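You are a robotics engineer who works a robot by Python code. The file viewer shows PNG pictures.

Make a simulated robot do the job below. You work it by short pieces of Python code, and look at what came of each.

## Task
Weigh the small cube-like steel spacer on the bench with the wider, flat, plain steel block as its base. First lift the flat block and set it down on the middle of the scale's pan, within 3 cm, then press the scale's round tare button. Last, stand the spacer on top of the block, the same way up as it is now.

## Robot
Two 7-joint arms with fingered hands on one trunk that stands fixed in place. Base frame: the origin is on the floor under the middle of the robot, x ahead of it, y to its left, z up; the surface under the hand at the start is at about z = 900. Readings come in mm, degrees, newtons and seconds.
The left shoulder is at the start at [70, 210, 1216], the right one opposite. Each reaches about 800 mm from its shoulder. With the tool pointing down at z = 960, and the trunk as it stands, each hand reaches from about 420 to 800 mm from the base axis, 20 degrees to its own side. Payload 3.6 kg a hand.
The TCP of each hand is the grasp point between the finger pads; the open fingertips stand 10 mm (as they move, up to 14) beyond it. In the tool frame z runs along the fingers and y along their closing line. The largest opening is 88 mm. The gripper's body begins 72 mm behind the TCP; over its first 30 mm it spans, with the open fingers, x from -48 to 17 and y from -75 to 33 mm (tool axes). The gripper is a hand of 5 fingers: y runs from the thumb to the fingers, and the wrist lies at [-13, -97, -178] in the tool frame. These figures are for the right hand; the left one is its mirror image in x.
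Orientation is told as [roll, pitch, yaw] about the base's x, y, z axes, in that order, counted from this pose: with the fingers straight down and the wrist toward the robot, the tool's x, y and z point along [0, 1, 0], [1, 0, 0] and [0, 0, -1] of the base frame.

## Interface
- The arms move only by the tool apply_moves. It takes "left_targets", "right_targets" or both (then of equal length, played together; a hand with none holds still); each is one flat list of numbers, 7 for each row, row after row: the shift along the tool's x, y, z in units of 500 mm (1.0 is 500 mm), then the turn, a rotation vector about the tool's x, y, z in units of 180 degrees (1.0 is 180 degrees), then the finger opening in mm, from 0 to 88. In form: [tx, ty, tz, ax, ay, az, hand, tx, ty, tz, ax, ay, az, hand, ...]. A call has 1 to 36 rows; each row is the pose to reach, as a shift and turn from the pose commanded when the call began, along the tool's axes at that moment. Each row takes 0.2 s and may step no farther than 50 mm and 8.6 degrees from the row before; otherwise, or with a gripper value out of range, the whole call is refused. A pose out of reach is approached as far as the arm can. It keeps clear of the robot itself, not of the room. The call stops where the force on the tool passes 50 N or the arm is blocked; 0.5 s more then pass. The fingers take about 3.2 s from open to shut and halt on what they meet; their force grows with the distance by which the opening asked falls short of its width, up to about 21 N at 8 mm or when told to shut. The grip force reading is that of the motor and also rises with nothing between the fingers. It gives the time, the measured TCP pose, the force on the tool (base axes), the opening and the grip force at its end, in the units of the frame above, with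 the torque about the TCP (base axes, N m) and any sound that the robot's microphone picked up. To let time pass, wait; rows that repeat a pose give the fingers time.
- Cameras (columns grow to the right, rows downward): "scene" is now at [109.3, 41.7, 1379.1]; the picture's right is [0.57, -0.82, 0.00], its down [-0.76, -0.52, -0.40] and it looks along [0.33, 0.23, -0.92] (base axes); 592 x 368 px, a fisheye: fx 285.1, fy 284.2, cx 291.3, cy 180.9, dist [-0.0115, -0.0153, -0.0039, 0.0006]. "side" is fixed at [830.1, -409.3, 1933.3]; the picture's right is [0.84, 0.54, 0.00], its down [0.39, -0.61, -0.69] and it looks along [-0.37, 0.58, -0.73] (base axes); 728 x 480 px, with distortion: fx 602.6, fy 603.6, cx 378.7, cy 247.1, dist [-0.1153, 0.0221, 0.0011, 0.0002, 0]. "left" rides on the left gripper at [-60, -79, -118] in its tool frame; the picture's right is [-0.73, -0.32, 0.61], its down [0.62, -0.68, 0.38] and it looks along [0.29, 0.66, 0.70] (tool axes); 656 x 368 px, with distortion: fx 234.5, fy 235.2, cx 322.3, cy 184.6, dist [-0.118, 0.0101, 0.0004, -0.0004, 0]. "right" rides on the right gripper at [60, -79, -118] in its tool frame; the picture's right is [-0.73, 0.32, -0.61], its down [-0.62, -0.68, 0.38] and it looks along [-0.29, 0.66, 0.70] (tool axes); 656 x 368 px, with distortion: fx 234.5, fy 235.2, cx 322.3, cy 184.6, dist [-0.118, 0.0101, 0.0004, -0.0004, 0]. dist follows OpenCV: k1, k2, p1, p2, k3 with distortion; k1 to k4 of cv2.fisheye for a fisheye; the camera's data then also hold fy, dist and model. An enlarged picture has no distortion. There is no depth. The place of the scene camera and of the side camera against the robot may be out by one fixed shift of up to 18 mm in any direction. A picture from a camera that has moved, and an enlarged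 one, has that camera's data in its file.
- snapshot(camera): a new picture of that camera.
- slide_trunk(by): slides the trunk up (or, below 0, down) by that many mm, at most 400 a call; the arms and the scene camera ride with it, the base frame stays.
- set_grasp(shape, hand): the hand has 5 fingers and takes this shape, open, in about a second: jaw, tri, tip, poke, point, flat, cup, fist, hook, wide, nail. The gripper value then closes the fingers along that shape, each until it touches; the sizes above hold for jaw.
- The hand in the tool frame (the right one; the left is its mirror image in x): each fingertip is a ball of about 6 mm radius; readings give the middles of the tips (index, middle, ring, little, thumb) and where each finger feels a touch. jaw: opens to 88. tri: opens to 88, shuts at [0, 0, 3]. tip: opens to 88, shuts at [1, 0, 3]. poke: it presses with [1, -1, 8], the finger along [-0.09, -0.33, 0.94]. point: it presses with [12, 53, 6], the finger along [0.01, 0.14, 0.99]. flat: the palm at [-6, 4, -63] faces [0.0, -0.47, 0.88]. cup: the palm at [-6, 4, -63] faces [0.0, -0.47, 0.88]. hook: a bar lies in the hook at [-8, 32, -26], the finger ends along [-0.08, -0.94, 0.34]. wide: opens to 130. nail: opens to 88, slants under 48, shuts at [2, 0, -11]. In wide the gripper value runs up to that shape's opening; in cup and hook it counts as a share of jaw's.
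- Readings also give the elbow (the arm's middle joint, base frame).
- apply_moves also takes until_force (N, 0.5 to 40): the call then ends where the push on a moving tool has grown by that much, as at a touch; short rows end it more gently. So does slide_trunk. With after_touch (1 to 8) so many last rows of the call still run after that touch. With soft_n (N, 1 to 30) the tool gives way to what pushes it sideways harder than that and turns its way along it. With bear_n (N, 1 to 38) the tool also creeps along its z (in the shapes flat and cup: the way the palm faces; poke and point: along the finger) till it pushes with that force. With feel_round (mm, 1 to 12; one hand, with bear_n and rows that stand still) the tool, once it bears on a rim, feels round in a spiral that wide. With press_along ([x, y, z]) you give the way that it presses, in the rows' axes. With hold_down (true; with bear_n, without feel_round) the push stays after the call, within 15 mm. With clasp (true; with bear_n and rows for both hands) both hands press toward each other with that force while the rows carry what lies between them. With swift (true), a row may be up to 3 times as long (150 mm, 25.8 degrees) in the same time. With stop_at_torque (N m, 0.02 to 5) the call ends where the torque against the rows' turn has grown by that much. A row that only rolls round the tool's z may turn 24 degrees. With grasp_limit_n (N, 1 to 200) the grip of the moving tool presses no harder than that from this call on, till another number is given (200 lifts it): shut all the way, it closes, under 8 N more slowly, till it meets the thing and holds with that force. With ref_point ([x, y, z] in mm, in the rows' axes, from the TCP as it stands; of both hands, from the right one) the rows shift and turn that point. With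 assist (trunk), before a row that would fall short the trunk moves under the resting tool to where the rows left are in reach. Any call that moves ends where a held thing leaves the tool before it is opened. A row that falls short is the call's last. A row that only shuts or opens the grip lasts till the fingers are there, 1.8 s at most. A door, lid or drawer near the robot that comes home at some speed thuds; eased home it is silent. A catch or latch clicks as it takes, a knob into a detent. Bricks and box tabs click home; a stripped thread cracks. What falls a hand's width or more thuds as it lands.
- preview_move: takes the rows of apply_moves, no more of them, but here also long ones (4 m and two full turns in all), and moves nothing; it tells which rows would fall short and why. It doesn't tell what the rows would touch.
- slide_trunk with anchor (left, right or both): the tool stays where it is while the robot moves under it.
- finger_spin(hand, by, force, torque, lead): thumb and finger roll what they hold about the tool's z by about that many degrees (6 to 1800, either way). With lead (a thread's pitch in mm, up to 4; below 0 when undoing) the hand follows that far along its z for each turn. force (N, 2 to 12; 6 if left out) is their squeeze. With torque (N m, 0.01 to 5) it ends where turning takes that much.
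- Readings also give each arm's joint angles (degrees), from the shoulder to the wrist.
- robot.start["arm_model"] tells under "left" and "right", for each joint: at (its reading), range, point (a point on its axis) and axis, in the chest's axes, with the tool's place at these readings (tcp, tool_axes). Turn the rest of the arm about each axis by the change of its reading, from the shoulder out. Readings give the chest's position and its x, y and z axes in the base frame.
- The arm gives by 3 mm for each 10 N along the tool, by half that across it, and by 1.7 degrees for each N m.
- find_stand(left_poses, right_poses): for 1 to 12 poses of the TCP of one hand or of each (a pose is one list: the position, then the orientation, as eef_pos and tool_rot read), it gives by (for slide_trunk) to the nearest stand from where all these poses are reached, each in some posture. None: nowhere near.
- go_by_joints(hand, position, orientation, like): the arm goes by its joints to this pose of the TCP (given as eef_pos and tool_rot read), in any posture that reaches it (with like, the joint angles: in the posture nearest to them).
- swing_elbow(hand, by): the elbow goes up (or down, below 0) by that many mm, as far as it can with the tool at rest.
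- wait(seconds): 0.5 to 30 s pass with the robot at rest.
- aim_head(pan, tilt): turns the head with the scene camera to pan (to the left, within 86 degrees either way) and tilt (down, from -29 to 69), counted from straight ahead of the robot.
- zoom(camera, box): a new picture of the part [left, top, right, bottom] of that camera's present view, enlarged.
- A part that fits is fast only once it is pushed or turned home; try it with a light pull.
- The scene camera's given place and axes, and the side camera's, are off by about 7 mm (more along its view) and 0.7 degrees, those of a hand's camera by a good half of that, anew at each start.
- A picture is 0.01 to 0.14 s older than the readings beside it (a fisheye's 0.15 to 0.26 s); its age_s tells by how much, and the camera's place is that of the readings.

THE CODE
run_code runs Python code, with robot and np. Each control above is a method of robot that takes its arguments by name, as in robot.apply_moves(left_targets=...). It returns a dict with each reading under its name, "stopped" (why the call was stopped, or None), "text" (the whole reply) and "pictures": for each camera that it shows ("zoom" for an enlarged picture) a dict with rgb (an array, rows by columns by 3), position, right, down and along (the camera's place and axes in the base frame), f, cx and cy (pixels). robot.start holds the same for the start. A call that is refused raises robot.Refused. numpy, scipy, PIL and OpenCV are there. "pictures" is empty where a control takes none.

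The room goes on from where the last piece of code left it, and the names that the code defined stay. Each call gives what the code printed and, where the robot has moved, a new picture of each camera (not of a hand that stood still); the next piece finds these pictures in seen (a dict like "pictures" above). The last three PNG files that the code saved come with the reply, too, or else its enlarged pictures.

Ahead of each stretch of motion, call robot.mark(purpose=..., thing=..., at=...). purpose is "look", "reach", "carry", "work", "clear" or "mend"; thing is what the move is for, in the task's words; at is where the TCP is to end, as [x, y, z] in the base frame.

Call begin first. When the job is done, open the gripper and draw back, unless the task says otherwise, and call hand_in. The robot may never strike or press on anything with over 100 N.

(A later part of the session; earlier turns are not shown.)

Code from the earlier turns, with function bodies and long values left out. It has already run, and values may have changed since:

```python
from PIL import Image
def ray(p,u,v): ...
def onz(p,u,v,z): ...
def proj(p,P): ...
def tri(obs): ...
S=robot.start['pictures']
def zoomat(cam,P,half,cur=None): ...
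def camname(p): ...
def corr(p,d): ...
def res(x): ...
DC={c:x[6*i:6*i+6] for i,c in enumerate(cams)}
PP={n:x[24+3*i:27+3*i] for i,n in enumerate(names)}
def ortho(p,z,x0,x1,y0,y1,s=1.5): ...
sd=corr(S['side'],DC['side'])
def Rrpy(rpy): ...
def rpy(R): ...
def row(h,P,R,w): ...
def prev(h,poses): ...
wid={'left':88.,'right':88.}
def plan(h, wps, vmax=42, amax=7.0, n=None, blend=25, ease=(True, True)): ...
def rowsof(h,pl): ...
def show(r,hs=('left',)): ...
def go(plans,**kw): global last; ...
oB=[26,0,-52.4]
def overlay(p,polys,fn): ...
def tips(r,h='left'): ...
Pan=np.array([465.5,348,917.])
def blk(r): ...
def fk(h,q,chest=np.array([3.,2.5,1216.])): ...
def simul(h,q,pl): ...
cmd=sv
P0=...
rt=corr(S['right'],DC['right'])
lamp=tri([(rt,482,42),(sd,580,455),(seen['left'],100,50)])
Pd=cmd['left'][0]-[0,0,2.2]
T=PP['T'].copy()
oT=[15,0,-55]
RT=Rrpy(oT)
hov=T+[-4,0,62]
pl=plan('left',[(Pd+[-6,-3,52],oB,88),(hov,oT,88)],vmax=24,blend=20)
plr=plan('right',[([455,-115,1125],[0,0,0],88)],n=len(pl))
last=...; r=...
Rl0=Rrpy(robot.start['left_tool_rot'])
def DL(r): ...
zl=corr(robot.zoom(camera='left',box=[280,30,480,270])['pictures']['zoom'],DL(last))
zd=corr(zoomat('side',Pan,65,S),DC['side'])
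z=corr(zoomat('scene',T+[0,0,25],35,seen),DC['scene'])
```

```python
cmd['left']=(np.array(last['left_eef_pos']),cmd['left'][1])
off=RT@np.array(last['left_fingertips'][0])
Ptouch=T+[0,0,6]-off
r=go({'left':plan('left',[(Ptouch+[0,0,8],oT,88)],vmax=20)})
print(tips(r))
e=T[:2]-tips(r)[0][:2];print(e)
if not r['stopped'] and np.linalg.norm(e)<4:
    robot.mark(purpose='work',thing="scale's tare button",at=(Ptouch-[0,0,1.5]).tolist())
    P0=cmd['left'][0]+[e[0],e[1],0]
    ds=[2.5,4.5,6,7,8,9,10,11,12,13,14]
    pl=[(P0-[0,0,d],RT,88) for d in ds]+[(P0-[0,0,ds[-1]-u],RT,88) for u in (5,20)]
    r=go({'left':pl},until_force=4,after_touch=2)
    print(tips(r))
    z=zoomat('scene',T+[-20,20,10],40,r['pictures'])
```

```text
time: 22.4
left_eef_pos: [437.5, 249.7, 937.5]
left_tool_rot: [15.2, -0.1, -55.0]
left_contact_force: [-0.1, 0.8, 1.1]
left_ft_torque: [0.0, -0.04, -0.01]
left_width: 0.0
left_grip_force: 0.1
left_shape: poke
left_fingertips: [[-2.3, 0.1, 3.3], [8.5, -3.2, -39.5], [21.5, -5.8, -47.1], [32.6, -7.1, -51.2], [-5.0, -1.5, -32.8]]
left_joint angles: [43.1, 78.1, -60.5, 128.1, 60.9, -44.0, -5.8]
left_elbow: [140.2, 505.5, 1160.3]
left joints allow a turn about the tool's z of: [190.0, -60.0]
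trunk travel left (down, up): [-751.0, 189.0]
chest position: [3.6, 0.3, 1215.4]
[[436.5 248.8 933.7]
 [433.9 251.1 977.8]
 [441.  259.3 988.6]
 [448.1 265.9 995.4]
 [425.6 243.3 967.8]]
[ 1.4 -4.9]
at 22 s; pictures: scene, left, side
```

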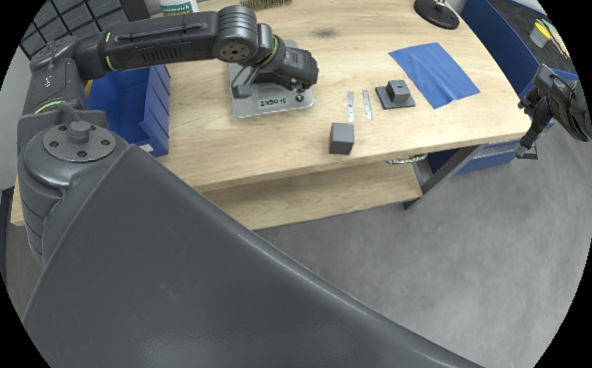

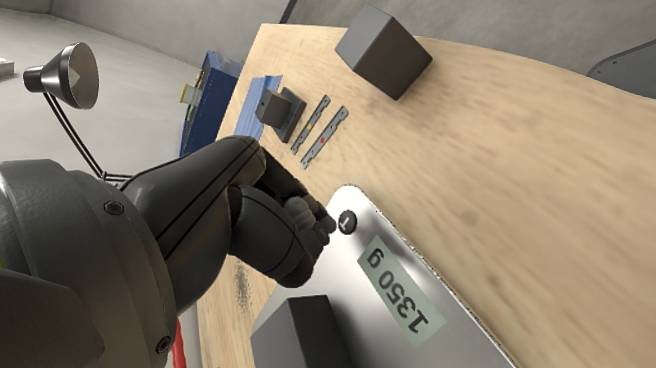

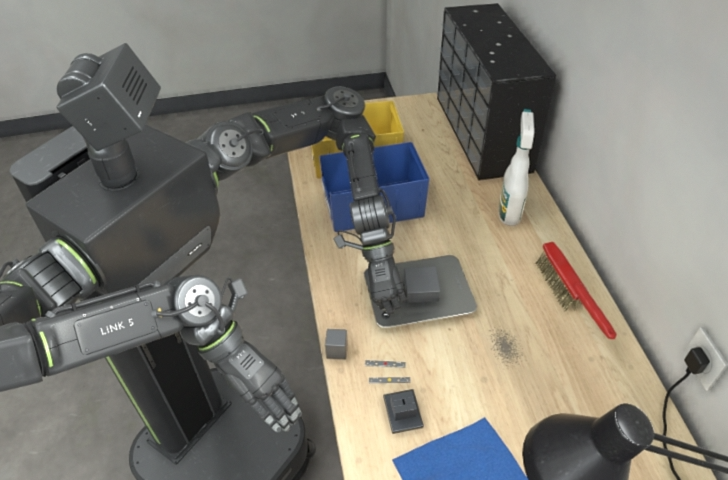

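```python
robot.mark(purpose='work',thing="scale's tare button",at=(Ptouch+[e[0],e[1],-1.5]).tolist())
Ps=cmd['left'][0].copy();E=np.array([e[0],e[1],0])
ds=[2.5,5,7,8,9,10,11,12,13,14,15]
pl=[(Ps+E*min(1,d/5)-[0,0,d],RT,88) for d in ds]+[(Ps+E-[0,0,ds[-1]-u],RT,88) for u in (5,20)]
r=go({'left':pl},until_force=4,after_touch=2)
print(tips(r))
z=zoomat('scene',T+[-20,20,10],40,S)
```

```text
time: 25.5
left_eef_pos: [438.5, 243.3, 949.3]
left_tool_rot: [15.2, -0.1, -55.0]
left_contact_force: [-0.6, -0.9, 0.3]
left_ft_torque: [0.0, 0.02, 0.0]
left_width: 0.0
left_grip_force: 0.0
left_shape: poke
left_fingertips: [[-3.4, -0.9, 1.2], [8.5, -3.2, -39.5], [21.5, -5.8, -47.1], [32.6, -7.1, -51.2], [-5.5, -3.2, -33.9]]
left_joint angles: [44.2, 77.7, -59.4, 129.2, 61.5, -46.3, -4.9]
left_elbow: [144.9, 503.1, 1158.3]
left joints allow a turn about the tool's z of: [190.0, -50.0]
a touch in row 8; it went on from row 12
trunk travel left (down, up): [-750.0, 190.0]
chest position: [3.6, 0.2, 1215.4]
heard: click
[[ 435.6  242.3  947.2]
 [ 434.9  244.7  989.6]
 [ 442.   252.9 1000.4]
 [ 449.1  259.5 1007.2]
 [ 425.   237.8  980.6]]
at 26 s; pictures: scene, left, side, 086_zoom.png
```

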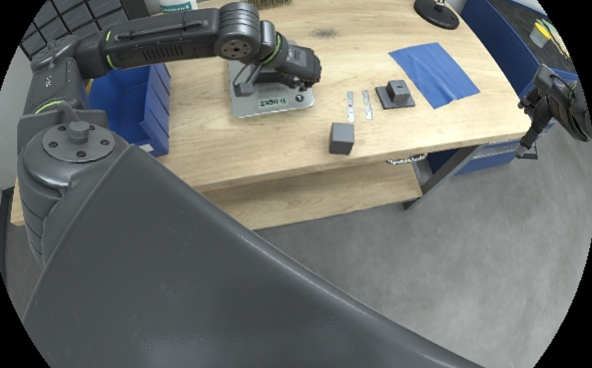

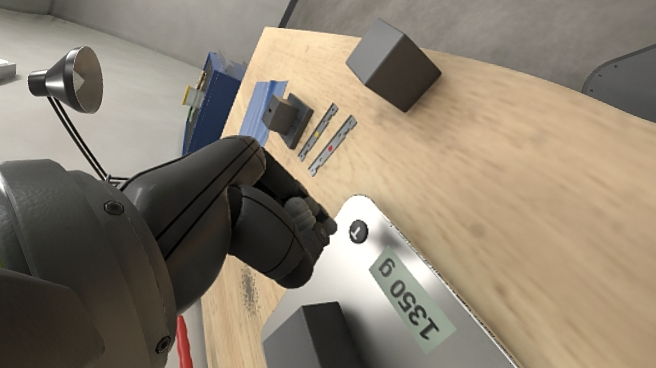

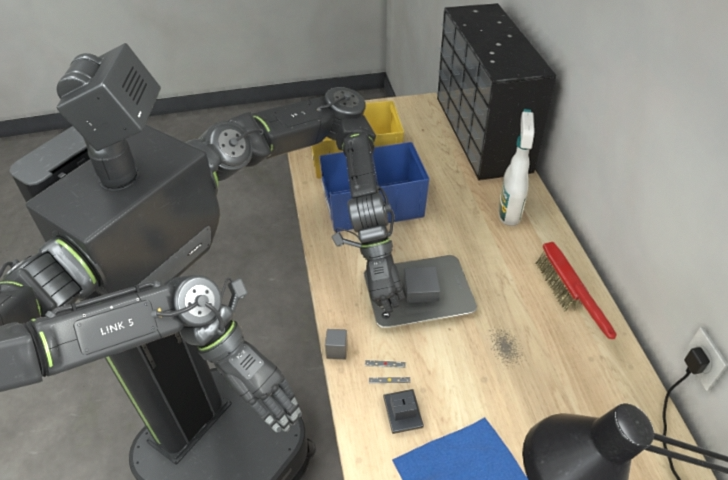

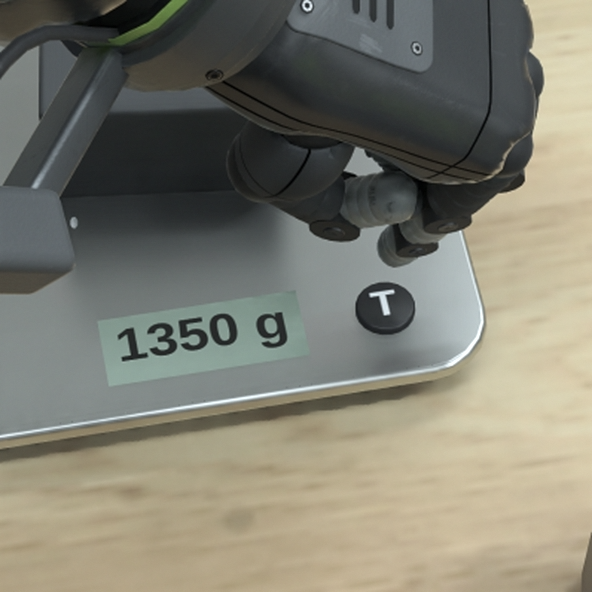

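```python
r=robot.wait(seconds=1.0);last=r;show(r)
z=zoomat('scene',T+[-20,20,10],40,S)
```

```text
time: 26.5
left_eef_pos: [438.5, 243.4, 949.3]
left_tool_rot: [15.2, -0.1, -55.0]
left_contact_force: [-0.3, 0.0, -0.2]
left_mean force: [-0.08, 0.2, -0.02]
left_ft_torque: [0.01, -0.02, 0.0]
left_width: 0.0
left_grip_force: 0.1
left_shape: poke
left_fingertips: [[-3.0, -2.0, 2.6], [8.5, -3.2, -39.5], [21.5, -5.8, -47.1], [32.6, -7.1, -51.2], [-5.5, -3.2, -33.9]]
left_joint angles: [44.2, 77.7, -59.4, 129.2, 61.6, -46.3, -4.9]
left_elbow: [142.9, 503.4, 1160.1]
trunk travel left (down, up): [-750.0, 190.0]
chest position: [3.6, 0.3, 1215.4]
at 27 s; pictures: scene, side, 089_zoom.png
```

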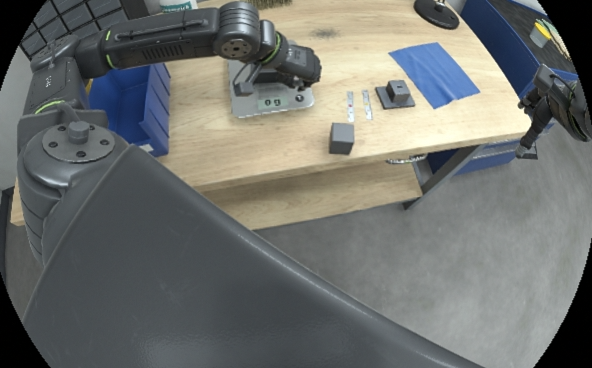

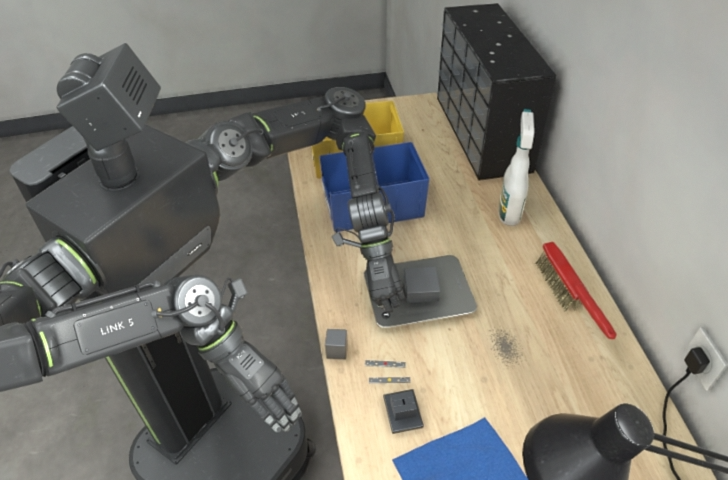

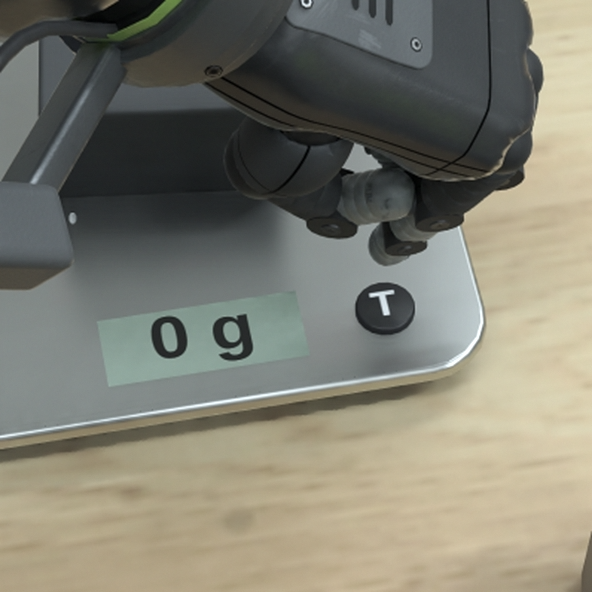

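```python
cmd['left']=(np.array(last['left_eef_pos']),RT)
uc=np.array([np.cos(np.radians(30.6)),np.sin(np.radians(30.6)),0])
oC=[8,0,-59.4];Cc=np.array([396.6,124.5,931.])
GC=Cc-2*uc+[0,0,1]
preC=GC+[0,0,50]-3*uc
pl=plan('left',[([428,215,980],[13,0,-56],88),(preC,oC,88)],vmax=32,blend=40)
sim=simul('left',last['left_joint angles'],pl+[(GC,Rrpy(oC),88)])
for q,p in sim: print(q,p[3],p[5])
t=robot.preview_move(left_targets=rowsof('left',pl+[(GC,Rrpy(oC),88)]))['text'];print(t)
if t.startswith('every') and min(p[3][2] for q,p in sim)>1100:
    robot.mark(purpose='reach',thing='steel spacer',at=GC.tolist())
    r=go({'left':pl})
    if not r['stopped']:
        r=robot.set_grasp(shape='tri',hand='left');last=r;show(r);print(tips(r))
        zl=corr(robot.zoom(camera='left',box=[260,140,460,330])['pictures']['zoom'],DL(last))
        overlay(zl,[[PP[k] for k in('cA','cB','cC','cD','cAb','cBb')],tips(last)],'o1.png')
```

```text
[ 44.7  76.9 -59.3 129.2  62.4 -47.3  -4.9] [ 147.8  504.1 1161.1] [ 354.5  299.4 1129.5]
[ 46.4  75.7 -58.3 131.3  63.6 -50.7  -3. ] [ 154.2  502.  1159.5] [ 352.1  287.  1143.6]
[ 48.1  73.  -57.8 133.6  63.7 -54.8   0.3] [ 166.1  497.  1153. ] [ 348.   267.8 1154.8]
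[ 48.9  69.1 -58.2 135.6  62.1 -58.5   4.1] [ 181.3  488.8 1141.9] [ 342.9  245.4 1157.9]
[ 49.6  64.7 -58.9 137.2  60.2 -62.    8. ] [ 198.1  477.7 1129.3] [ 337.6  222.3 1159. ]
[ 50.2  61.2 -59.6 138.1  58.8 -64.6  10.8] [ 211.3  467.6 1119.8] [ 333.7  204.9 1159.7]
[ 50.4  60.  -59.9 138.3  58.4 -65.4  11.7] [ 215.8  463.9 1116.6] [ 332.4  199.1 1159.9]
[ 44.2  59.6 -63.6 134.6  50.7 -59.3   9.9] [ 204.7  462.4 1098.8] [ 335.   200.6 1109.9]
every row is in reach
left fingertips at the last pose, as now bent (base frame): [[392.0, 124.0, 928.0], [396.0, 127.0, 972.0], [404.0, 135.0, 980.0], [413.0, 141.0, 987.0], [385.0, 121.0, 964.0]]
at 27 s; pictures: scene, side
```

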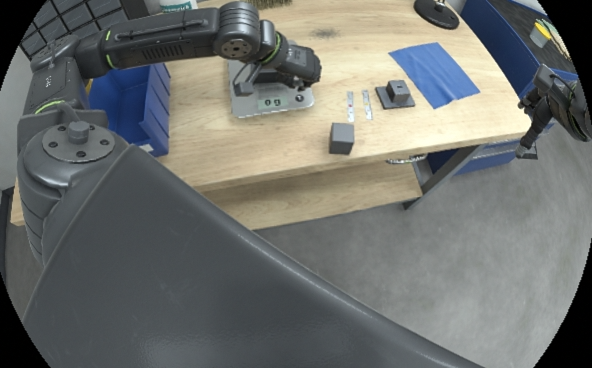

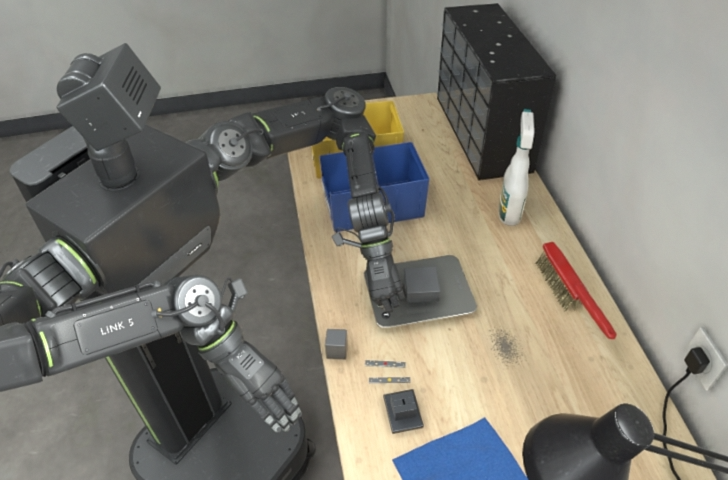

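```python
for o in ([0,0,-59.4],[-5,0,-59.4],[8,0,-59.4],[15,0,-59.4],[20,0,-59.4],[4,4,-59.4]):
    pl=plan('left',[([428,215,980],[13,0,-56],88),(preC,o,88),(GC,o,88)],vmax=32,blend=10)
    q,p=simul('left',last['left_joint angles'],pl)[-1];print(o,q,p[3],fk('left',q)[3][3].round(2).tolist())
_,_,p,ax=fk('left',last['left_joint angles'])
zd=corr(zoomat('side',p[3],70,S),DC['side'])
a=ax[3];b=np.cross(a,[1,0,0]);b/=np.linalg.norm(b);c=np.cross(a,b)
ring=lambda h,rr:[p[3]+a*h+rr*(np.cos(t)*b+np.sin(t)*c) for t in np.linspace(0,6.28,25)]
overlay(zd,[ring(45,45),ring(-45,45),[p[3]+a*h for h in(-60,-45,-30,0)]],'o1.png')
zd=corr(zoomat('scene',p[3],75,seen),DC['scene'])
overlay(zd,[ring(45,45),ring(-45,45)],'o2.png')
```

```text
[0, 0, -59.4] [ 45.3  60.1 -62.6 130.3  62.7 -56.8   5.7] [ 205.6  463.9 1103.2] [-0.34, -0.23, -0.91]
[-5, 0, -59.4] [ 45.7  60.  -62.  127.3  70.  -55.8   2.6] [ 206.5  463.9 1104.3] [-0.33, -0.23, -0.92]
[8, 0, -59.4] [ 44.2  59.6 -63.6 134.6  50.7 -59.3   9.9] [ 204.7  462.4 1098.8] [-0.37, -0.22, -0.9]
[15, 0, -59.4] [ 42.9  58.7 -64.8 137.9  40.2 -62.4  12.6] [ 204.4  459.5 1092.6] [-0.41, -0.22, -0.88]
[20, 0, -59.4] [ 41.9  57.9 -66.  139.9  32.7 -64.9  13.9] [ 204.2  456.7 1086.9] [-0.45, -0.21, -0.87]
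[4, 4, -59.4] [ 47.1  57.4 -63.8 131.6  57.7 -63.6   8.5] [ 217.6  455.3 1099.1] [-0.34, -0.24, -0.91]
at 27 s; pictures: o1.png, o2.png
```

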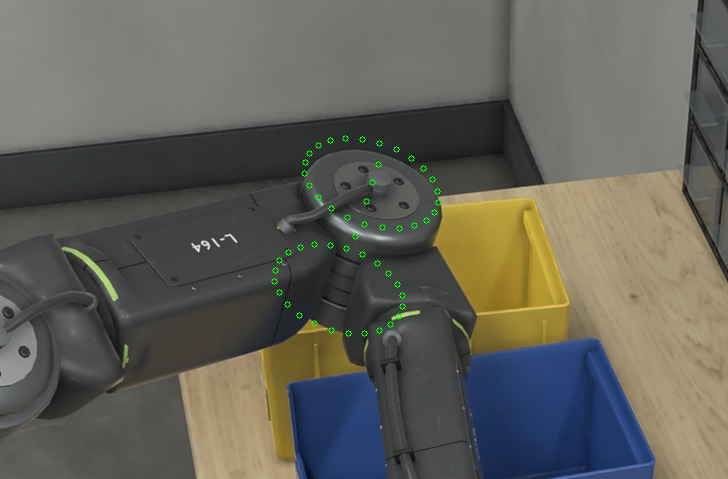

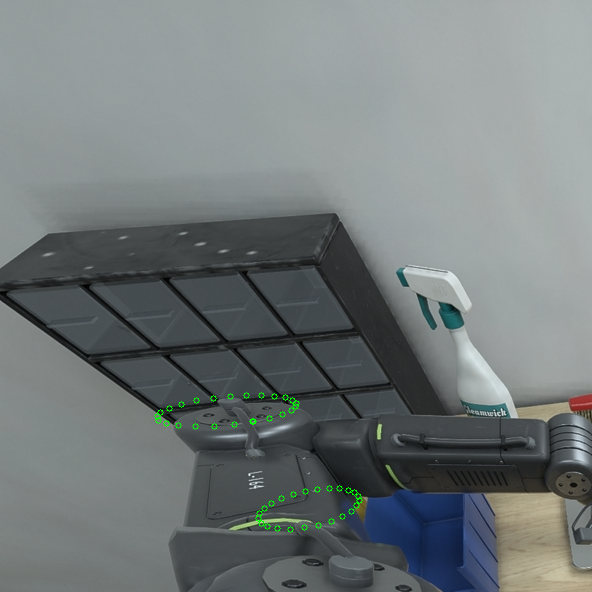

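```python
oC=[2,0,-59.4];GC=Cc-2*uc+[0,0,2];preC=GC+[0,0,45]
pl=plan('left',[([428,215,978],[11,0,-56],88),(preC,oC,88)],vmax=32,blend=40)
t=robot.preview_move(left_targets=rowsof('left',pl+[(GC,Rrpy(oC),88)]))['text'];print(t)
if t.startswith('every'):
    robot.mark(purpose='reach',thing='steel spacer',at=GC.tolist())
    r=go({'left':pl})
    if not r['stopped']:
        r=robot.set_grasp(shape='tri',hand='left');last=r;show(r);print(tips(r))
        zl=corr(robot.zoom(camera='left',box=[260,140,460,330])['pictures']['zoom'],DL(last))
        overlay(zl,[[PP[k] for k in('cA','cB','cC','cD','cAb','cBb')],tips(last)],'o1.png')
print(preC)
```

```text
every row is in reach
left fingertips at the last pose, as now bent (base frame): [[392.0, 123.0, 930.0], [399.0, 129.0, 972.0], [409.0, 138.0, 980.0], [417.0, 144.0, 985.0], [388.0, 122.0, 966.0]]
time: 28.6
left_eef_pos: [393.7, 124.2, 975.7]
left_tool_rot: [2.0, 0.3, -59.5]
left_contact_force: [0.3, 0.2, -0.1]
left_ft_torque: [-0.01, 0.0, 0.01]
left_width: 0.0
left_grip_force: 0.0
left_shape: poke
left_fingertips: [[-1.3, -0.4, 3.0], [8.5, -3.2, -39.5], [21.5, -5.8, -47.1], [32.6, -7.1, -51.2], [-5.5, -3.2, -33.9]]
left_joint angles: [50.1, 60.6, -58.6, 134.8, 66.3, -63.4, 8.4]
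left_elbow: [214.2, 466.2, 1115.2]
left joints allow a turn about the tool's z of: [190.0, -40.0]
trunk travel left (down, up): [-750.0, 190.0]
chest position: [3.8, -0.0, 1215.4]
time: 29.5
left_eef_pos: [394.0, 123.9, 976.1]
left_tool_rot: [2.0, 0.3, -59.5]
left_contact_force: [-0.2, 1.2, 0.0]
left_ft_torque: [0.03, 0.02, 0.04]
left_width: 79.9
left_grip_force: 0.0
left_shape: tri
left_fingertips: [[-6.7, 45.6, 3.3], [6.9, 46.6, 3.2], [21.5, -5.8, -47.1], [31.1, -6.6, -52.0], [-0.2, -47.5, 1.4]]
left_joint angles: [50.1, 60.6, -58.6, 134.8, 66.4, -63.4, 8.5]
left_elbow: [214.2, 466.2, 1115.2]
trunk travel left (down, up): [-750.0, 190.0]
chest position: [3.8, -0.1, 1215.4]
[[ 411.5   81.3  972.3]
 [ 423.7   87.3  972.9]
 [ 408.3  138.8 1024. ]
 [ 416.   144.2 1029.2]
 [ 369.8  164.8  974.9]]
[394.9 123.5 978. ]
at 30 s; pictures: scene, left, side, o1.png
```

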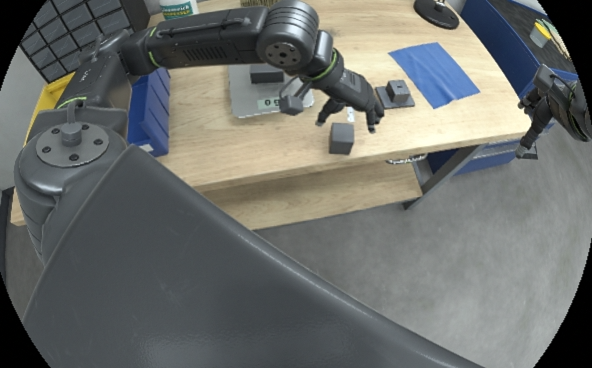

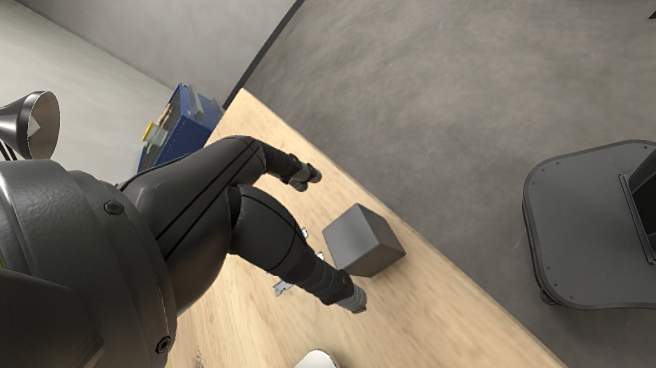

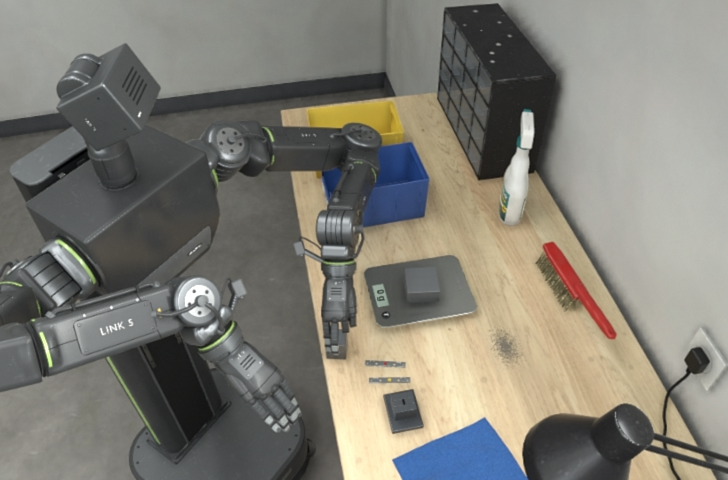

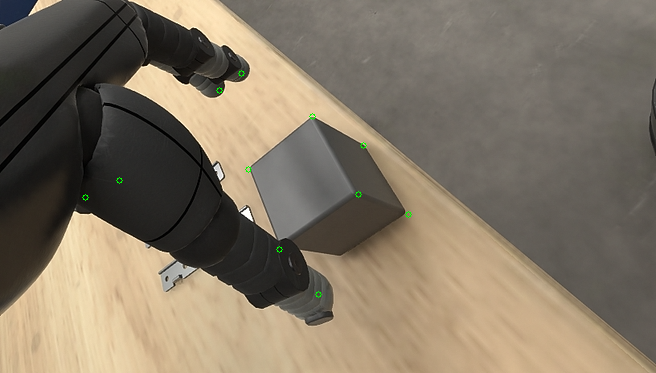

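```python
Pm=np.array(last['left_eef_pos']);Rm=Rrpy(last['left_tool_rot'])
z=corr(zoomat('scene',Pm+[0,0,10],45,seen),DC['scene'])
overlay(z,[tips(last),[Pm+Rm@[20,y,zz] for y in(-20,0,20) for zz in(-15,-25)]],'o1.png')
rs=robot.snapshot(camera='right')['pictures']['right']
zd=corr(zoomat('side',Pan+[0,0,30],45,S),DC['side'])
Image.fromarray(zd['rgb']).save('o2.png')
zsn=corr(zoomat('scene',Pan+[0,0,30],35,seen),DC['scene'])
Image.fromarray(zsn['rgb']).save('o3.png')
```

```text
at 30 s; pictures: o1.png, o2.png, o3.png
```

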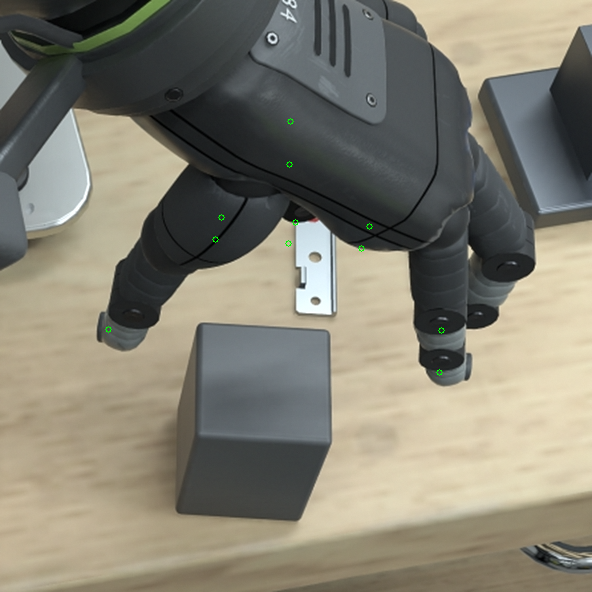

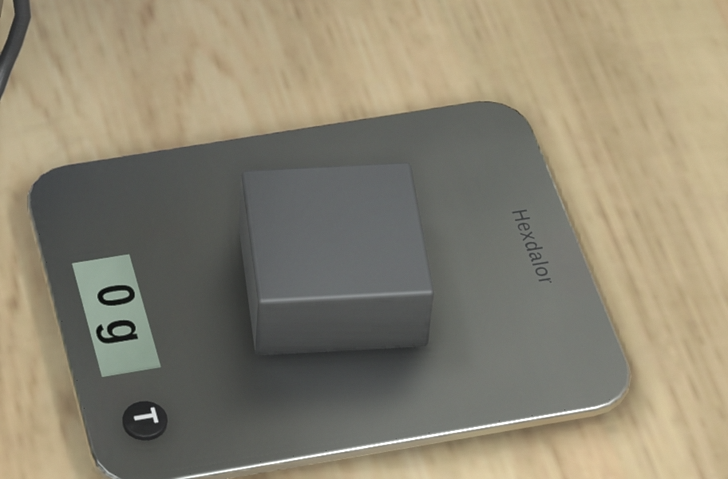

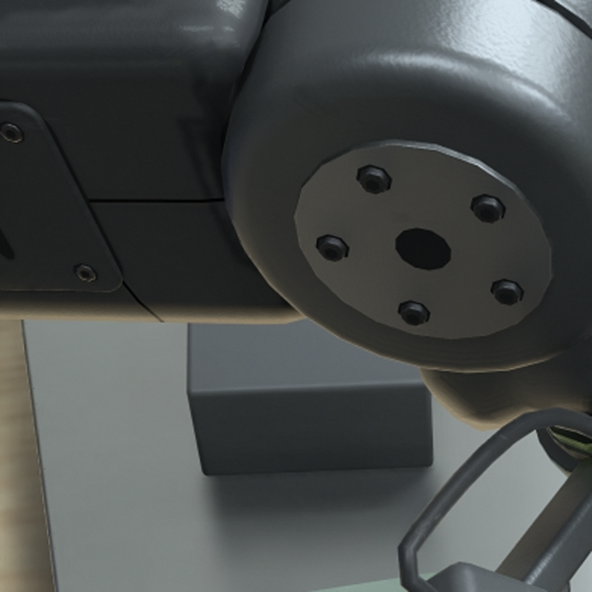

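```python
top=np.array([onz(zd,u,v,951.3) for u,v in[(243,172),(259,301),(434,292),(410,163)]]);BT=top.mean(0);print(top,BT)
GC=np.array([396.6,124.5,934.])-0.5*uc
pl=plan('left',[(GC,oC,60)],vmax=15)
r=go({'left':pl});print(tips(r))
if not r['stopped'] and np.linalg.norm(np.array(r['left_eef_pos'])-GC)<3.5 and np.linalg.norm(r['left_contact_force'])<4:
    r=go({'left':[(GC,Rrpy(oC),27)]*2});print(tips(r))
```

```text
[[416.6 350.6 951.3]
 [457.  296.2 951.3]
 [512.4 338.  951.3]
 [471.2 392.4 951.3]] [464.3 344.3 951.3]
time: 31.2
left_eef_pos: [396.3, 124.8, 932.2]
left_tool_rot: [2.0, 0.3, -59.5]
left_contact_force: [-0.3, -0.6, -0.1]
left_ft_torque: [0.02, 0.03, -0.01]
left_width: 58.8
left_grip_force: 0.1
left_shape: tri
left_fingertips: [[-7.4, 33.3, 2.6], [6.8, 34.6, 2.5], [21.5, -5.8, -47.1], [31.1, -6.6, -52.0], [0.3, -37.5, 2.1]]
left_joint angles: [44.6, 60.1, -61.5, 131.6, 60.4, -58.2, 6.2]
left_elbow: [204.1, 464.6, 1102.3]
left joints allow a turn about the tool's z of: [200.0, -40.0]
trunk travel left (down, up): [-750.0, 190.0]
chest position: [3.8, -0.1, 1215.4]
[[406.9  92.4 929.2]
 [419.8  98.5 929.8]
 [410.6 139.7 980.1]
 [418.3 145.1 985.3]
 [377.6 157.3 930.3]]
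time: 32.9
left_eef_pos: [396.7, 124.5, 932.6]
left_tool_rot: [2.0, 0.2, -59.5]
left_contact_force: [0.9, -0.4, 0.7]
left_mean force: [-0.17, -0.1, 0.03]
left_ft_torque: [0.01, -0.03, 0.0]
left_width: 30.4
left_grip_force: 12.7
left_shape: tri
left_fingertips: [[-7.5, 22.0, 2.9], [6.8, 21.9, 2.9], [21.6, -7.5, -52.1], [29.8, -6.8, -56.8], [-0.1, -24.9, 1.7]]
left_touch: [[-6.6, 17.7, 2.8], [6.8, 17.9, 3.0], -, -, [0.0, -22.1, 1.9]]
left_joint angles: [44.7, 60.1, -61.4, 131.6, 60.4, -58.2, 6.2]
left_elbow: [203.2, 460.6, 1098.5]
left joints allow a turn about the tool's z of: [200.0, -40.0]
trunk travel left (down, up): [-750.0, 190.0]
chest position: [3.9, -0.1, 1215.4]
[[401.5 101.8 929.4]
 [413.8 109.1 929.9]
 [410.  140.8 985.4]
 [417.3 144.3 990.4]
 [384.  145.9 931. ]]
at 33 s; pictures: scene, left, side
```

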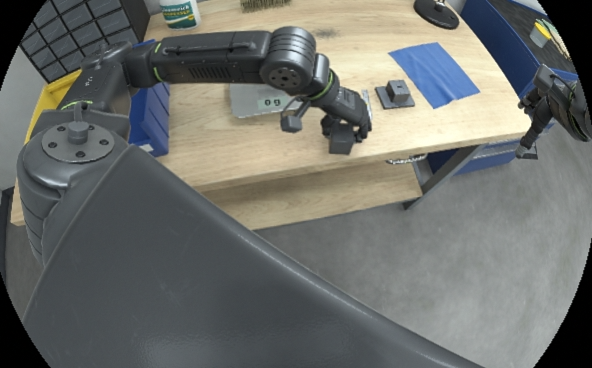

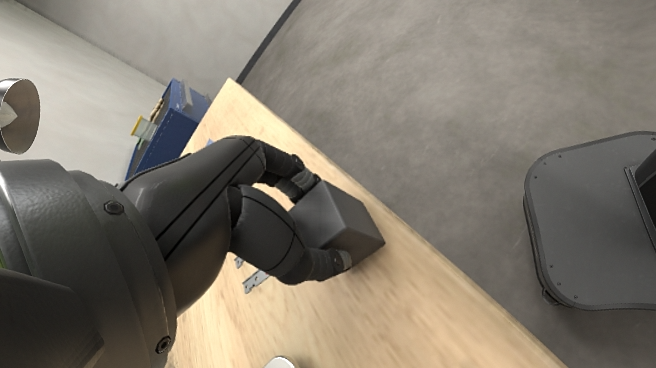

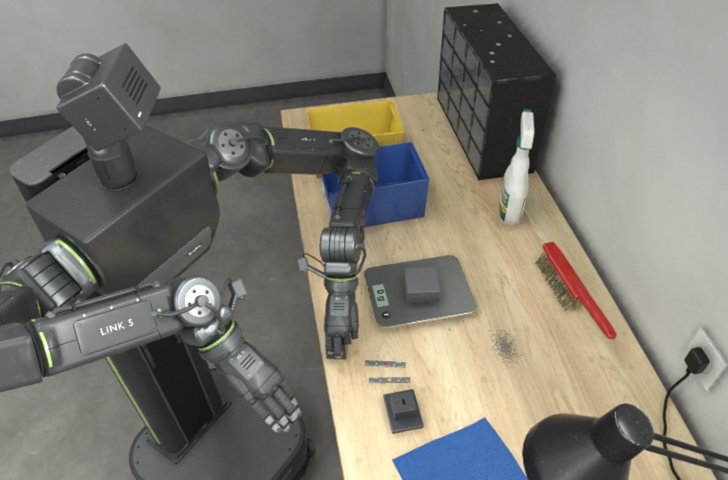

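```python
Pg=np.array(r['left_eef_pos']);Rg=Rrpy(r['left_tool_rot'])
sp_tool=(np.array([PP[k] for k in('cA','cB','cC','cD','cAb','cBb')])-Pg)@Rg
def sp(r): return np.array(r['left_eef_pos'])+sp_tool@Rrpy(r['left_tool_rot']).T
zl=corr(robot.zoom(camera='left',box=[260,150,420,300])['pictures']['zoom'],DL(r));overlay(zl,[sp(r)],'o1.png')
oP=[2,0,-52.8];GS=np.array([BT[0],BT[1],951.3+34])
robot.mark(purpose='carry',thing='steel spacer',at=GS.tolist())
pl=[(GC,Rrpy(oC),15)];wid['left']=15
pl+=plan('left',[(GC+[0,0,18],oC,15),(GC+[4,10,40],oC,15)],vmax=14,blend=15)
r=go({'left':pl})
zl=corr(robot.zoom(camera='left',box=[260,150,420,300])['pictures']['zoom'],DL(r));overlay(zl,[sp(r)],'o2.png')
z=corr(zoomat('scene',sp(r).mean(0),35,seen),DC['scene']);overlay(z,[sp(r)],'o3.png')
```

```text
time: 34.7
left_eef_pos: [400.9, 134.2, 972.4]
left_tool_rot: [2.0, 0.2, -59.5]
left_contact_force: [0.1, 1.6, -6.2]
left_ft_torque: [-0.02, 0.03, -0.03]
left_width: 28.5
left_grip_force: 20.9
left_shape: tri
left_fingertips: [[-7.2, 21.0, 2.6], [7.6, 21.8, 3.3], [21.4, -5.0, -55.0], [31.6, -4.3, -59.5], [0.0, -25.4, 2.4]]
left_touch: [[-6.9, 17.8, 3.0], [8.5, 18.4, 4.3], -, -, [0.4, -21.9, 3.0]]
left_joint angles: [49.2, 62.0, -57.9, 133.4, 67.7, -61.9, 5.7]
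left_elbow: [206.0, 470.0, 1117.2]
left joints allow a turn about the tool's z of: [190.0, -40.0]
trunk travel left (down, up): [-750.0, 190.0]
chest position: [3.2, 1.2, 1214.2]
at 35 s; pictures: scene, left, side, o1.png, o2.png, o3.png
```

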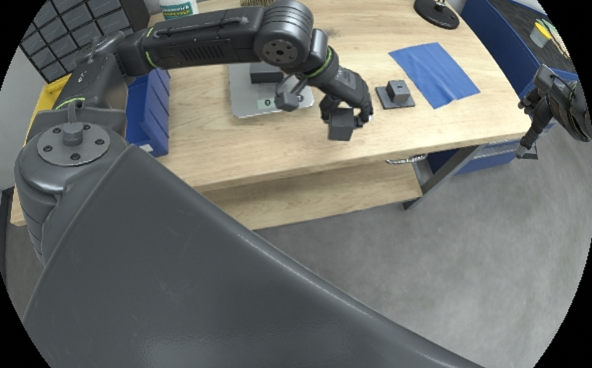

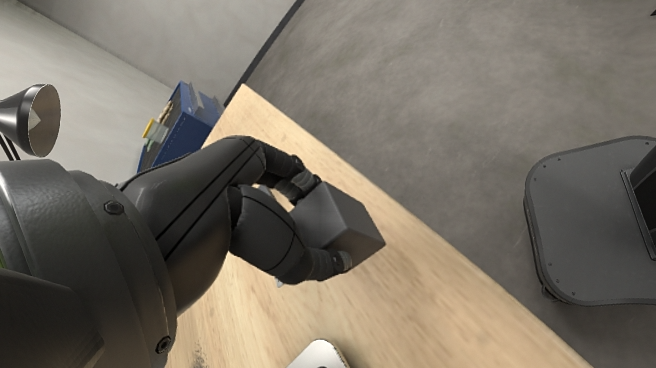

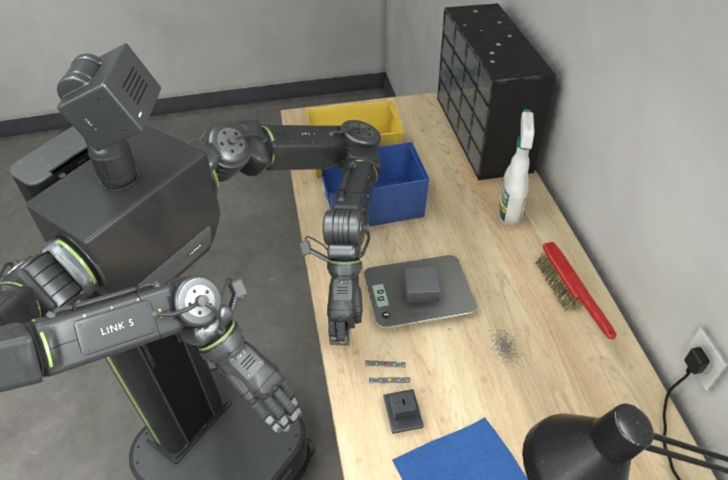

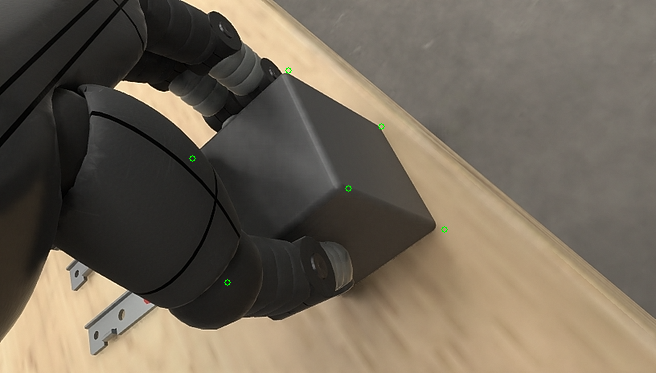

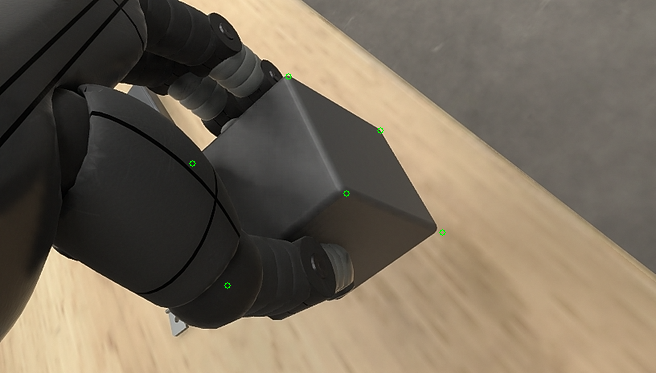

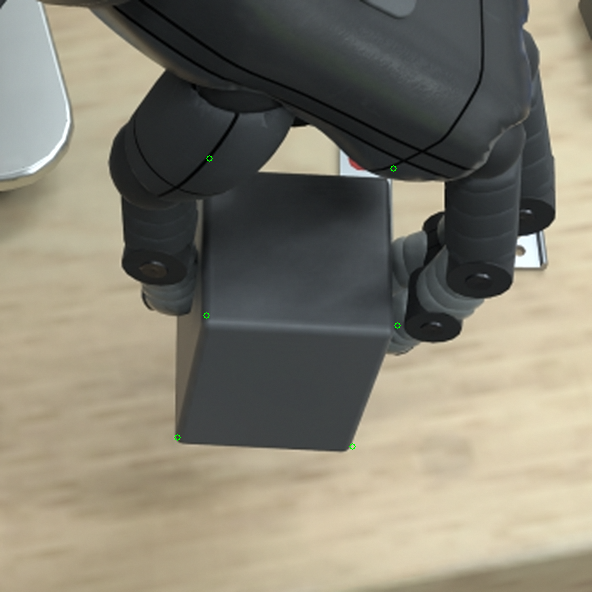

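```python
GS=np.array([BT[0]+0.5,BT[1]-1.0,951.3+34])
pl=plan('left',[([421,200,1016],[2,0,-57.5],15),([GS[0]-2,GS[1]-7,1018],oP,15),(GS+[0,0,9],oP,15)],vmax=32,blend=25)
r=go({'left':pl});print(sp(r),sp(r)[:4].mean(0))
if not r['stopped'] and r['left_contact_force'][2]<-4 and np.linalg.norm(sp(r)[:4].mean(0)[:2]-BT[:2])<5:
    P0=cmd['left'][0].copy()
    r=go({'left':[(P0-[0,0,d],Rrpy(oP),15) for d in (2.5,5,6.5,8,9,10,11,12,13,14)]},until_force=5)
    print(sp(r))
z=corr(zoomat('side',sp(r).mean(0),45,S),DC['side']);overlay(z,[sp(r)],'o1.png')
z=robot.zoom(camera='left',box=[260,100,520,330])['pictures']['zoom'];Image.fromarray(z['rgb']).save('o2.png')
```

```text
time: 37.9
left_eef_pos: [463.9, 343.5, 992.4]
left_tool_rot: [2.1, 0.4, -52.7]
left_contact_force: [0.0, 0.1, -4.7]
left_ft_torque: [0.02, 0.02, -0.05]
left_width: 28.5
left_grip_force: 20.7
left_shape: tri
left_fingertips: [[-7.2, 21.0, 2.6], [7.6, 21.8, 3.3], [20.6, -3.3, -55.6], [31.6, -4.3, -59.5], [1.0, -26.1, 3.7]]
left_touch: [[-7.2, 18.0, 3.2], [7.4, 18.4, 3.7], -, -, [1.1, -21.8, 3.4]]
left_joint angles: [45.6, 82.3, -49.1, 107.8, 102.3, -56.1, -35.8]
left_elbow: [127.7, 512.7, 1183.4]
left joints allow a turn about the tool's z of: [40.0, -80.0]
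trunk travel left (down, up): [-750.0, 190.0]
chest position: [3.3, 2.9, 1214.9]
[[ 435.9  347.1 1008.5]
 [ 460.1  315.7 1008.3]
 [ 491.5  339.8 1008.6]
 [ 467.6  370.9 1008.8]
 [ 435.9  347.3  959.9]
 [ 460.1  315.8  959.7]] [ 463.8  343.4 1008.5]
!! resync left stopped in row 8 (left hand): the force on the tool changed by as much as was asked; the commanded pose now lies on the row's line, as far along as the tool got
time: 40.1
left_eef_pos: [465.1, 342.4, 986.9]
left_tool_rot: [2.1, 0.4, -52.8]
left_contact_force: [0.0, 0.0, -4.7]
left_ft_torque: [-0.02, 0.0, 0.01]
left_width: 28.0
left_grip_force: 21.0
left_shape: tri
left_fingertips: [[-7.2, 21.0, 2.6], [7.7, 20.7, 2.4], [20.6, -3.3, -55.6], [31.6, -4.3, -59.5], [1.0, -26.1, 3.7]]
left_touch: [[-6.6, 16.5, 3.0], [6.9, 18.1, 3.9], -, -, [1.2, -23.6, 3.2]]
left_joint angles: [44.9, 81.8, -49.4, 107.5, 101.9, -55.3, -36.2]
left_elbow: [129.5, 514.3, 1181.6]
left joints allow a turn about the tool's z of: [40.0, -80.0]
trunk travel left (down, up): [-750.0, 190.0]
chest position: [3.3, 2.9, 1214.8]
stopped in row 8 (left hand): the force on the tool changed by as much as was asked; the commanded pose now lies on the row's line, as far along as the tool got
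[[ 437.1  346.  1003. ]
 [ 461.2  314.6 1002.8]
 [ 492.7  338.7 1003.1]
 [ 468.9  369.8 1003.3]
 [ 437.1  346.3  954.4]
 [ 461.3  314.7  954.2]]
at 40 s; pictures: scene, left, side, o1.png, o2.png
```

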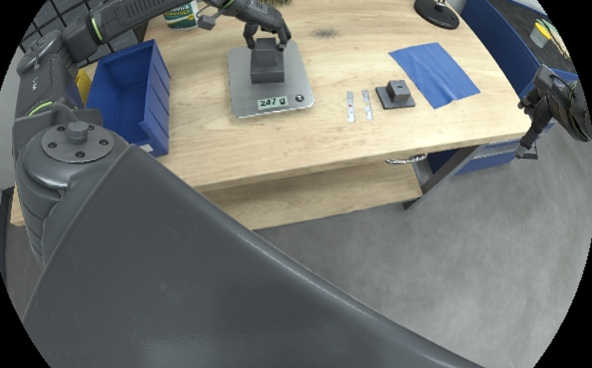

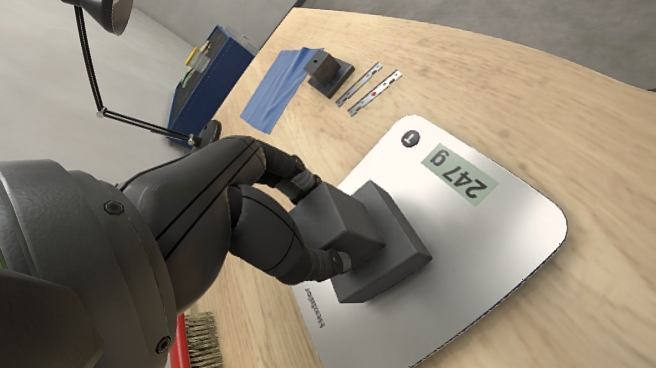

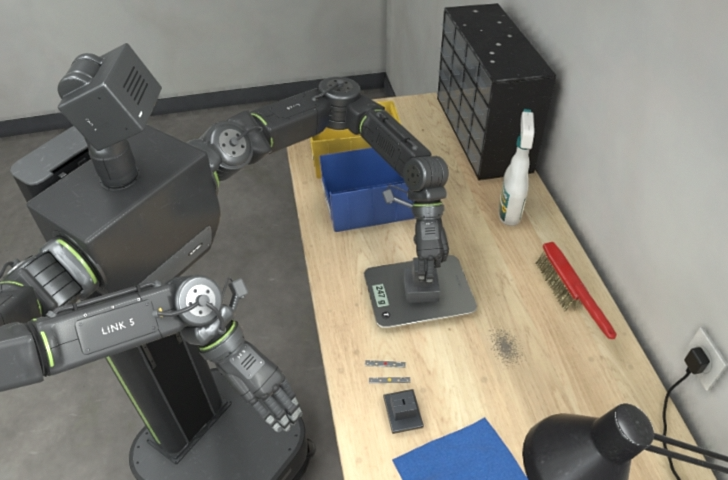

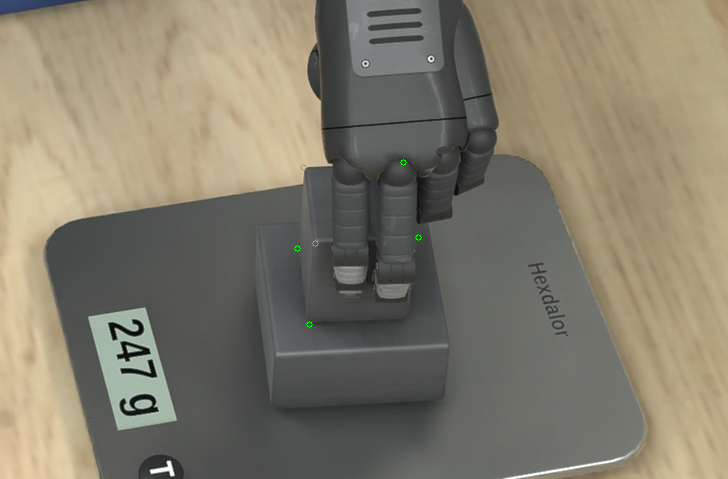

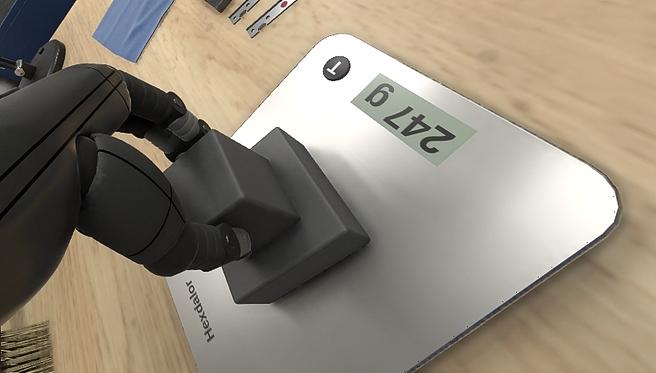

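```python
Pd=cmd['left'][0]-[0,0,1.0];Rd=cmd['left'][1]
End=Pd+[-25,15,125]
robot.mark(purpose='clear',thing='steel spacer',at=End.tolist())
r=go({'left':[(Pd,Rd,15),(Pd,Rd,68)]})
if not r['stopped'] and r['left_width']>55 and 'left_touch' not in r['text']:
    pl=plan('left',[(Pd+[0,0,55],Rd,80),(End,[8,-4,-52.8],88)],vmax=28,blend=25)
    print(robot.preview_move(left_targets=rowsof('left',pl))['text'])
    r=go({'left':pl})
zd=corr(zoomat('side',Pan+[0,0,30],62,S),DC['side']);Image.fromarray(zd['rgb']).save('o1.png')
z=corr(zoomat('scene',Pan+[0,0,20],55,S),DC['scene']);Image.fromarray(z['rgb']).save('o2.png')
a=robot.snapshot(camera='side')['pictures']['side']['rgb'].astype(int);Image.fromarray(np.clip(np.abs(a-S['side']['rgb'])*3,0,255).astype('uint8')).save('o3.png')
```

```text
time: 42.0
left_eef_pos: [464.3, 342.5, 984.4]
left_tool_rot: [2.1, 0.4, -52.8]
left_contact_force: [-0.2, -0.1, -0.3]
left_ft_torque: [0.02, 0.01, 0.02]
left_width: 70.1
left_grip_force: 0.1
left_shape: tri
left_fingertips: [[-6.9, 39.8, 4.6], [8.1, 40.5, 5.5], [21.1, -5.3, -47.6], [30.0, -7.1, -53.6], [1.2, -41.8, 3.1]]
left_joint angles: [44.7, 81.6, -49.5, 107.1, 101.8, -55.1, -36.5]
left_elbow: [129.4, 510.4, 1182.8]
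left joints allow a turn about the tool's z of: [40.0, -80.0]
trunk travel left (down, up): [-750.0, 190.0]
chest position: [2.2, 1.5, 1214.6]
every row is in reach
left fingertips at the last pose, as now bent (base frame): [[459.0, 322.0, 1108.0], [470.0, 331.0, 1110.0], [445.0, 374.0, 1159.0], [450.0, 380.0, 1166.0], [416.0, 391.0, 1104.0]]
time: 43.9
left_eef_pos: [437.7, 358.3, 1110.1]
left_tool_rot: [7.8, -4.2, -52.8]
left_contact_force: [0.9, -0.1, -0.4]
left_ft_torque: [-0.01, 0.0, 0.02]
left_width: 86.5
left_grip_force: 0.0
left_shape: tri
left_fingertips: [[-6.9, 45.9, 4.5], [8.2, 50.2, 3.9], [21.1, -5.3, -47.6], [30.0, -7.3, -51.8], [-0.3, -50.3, 1.0]]
left_joint angles: [51.7, 93.9, -40.9, 114.1, 113.0, -60.0, -36.6]
left_elbow: [80.8, 519.5, 1236.0]
left joints allow a turn about the tool's z of: [30.0, -70.0]
trunk travel left (down, up): [-750.0, 190.0]
chest position: [2.0, 1.6, 1214.6]
at 44 s; pictures: scene, left, side, o1.png, o2.png, o3.png
```

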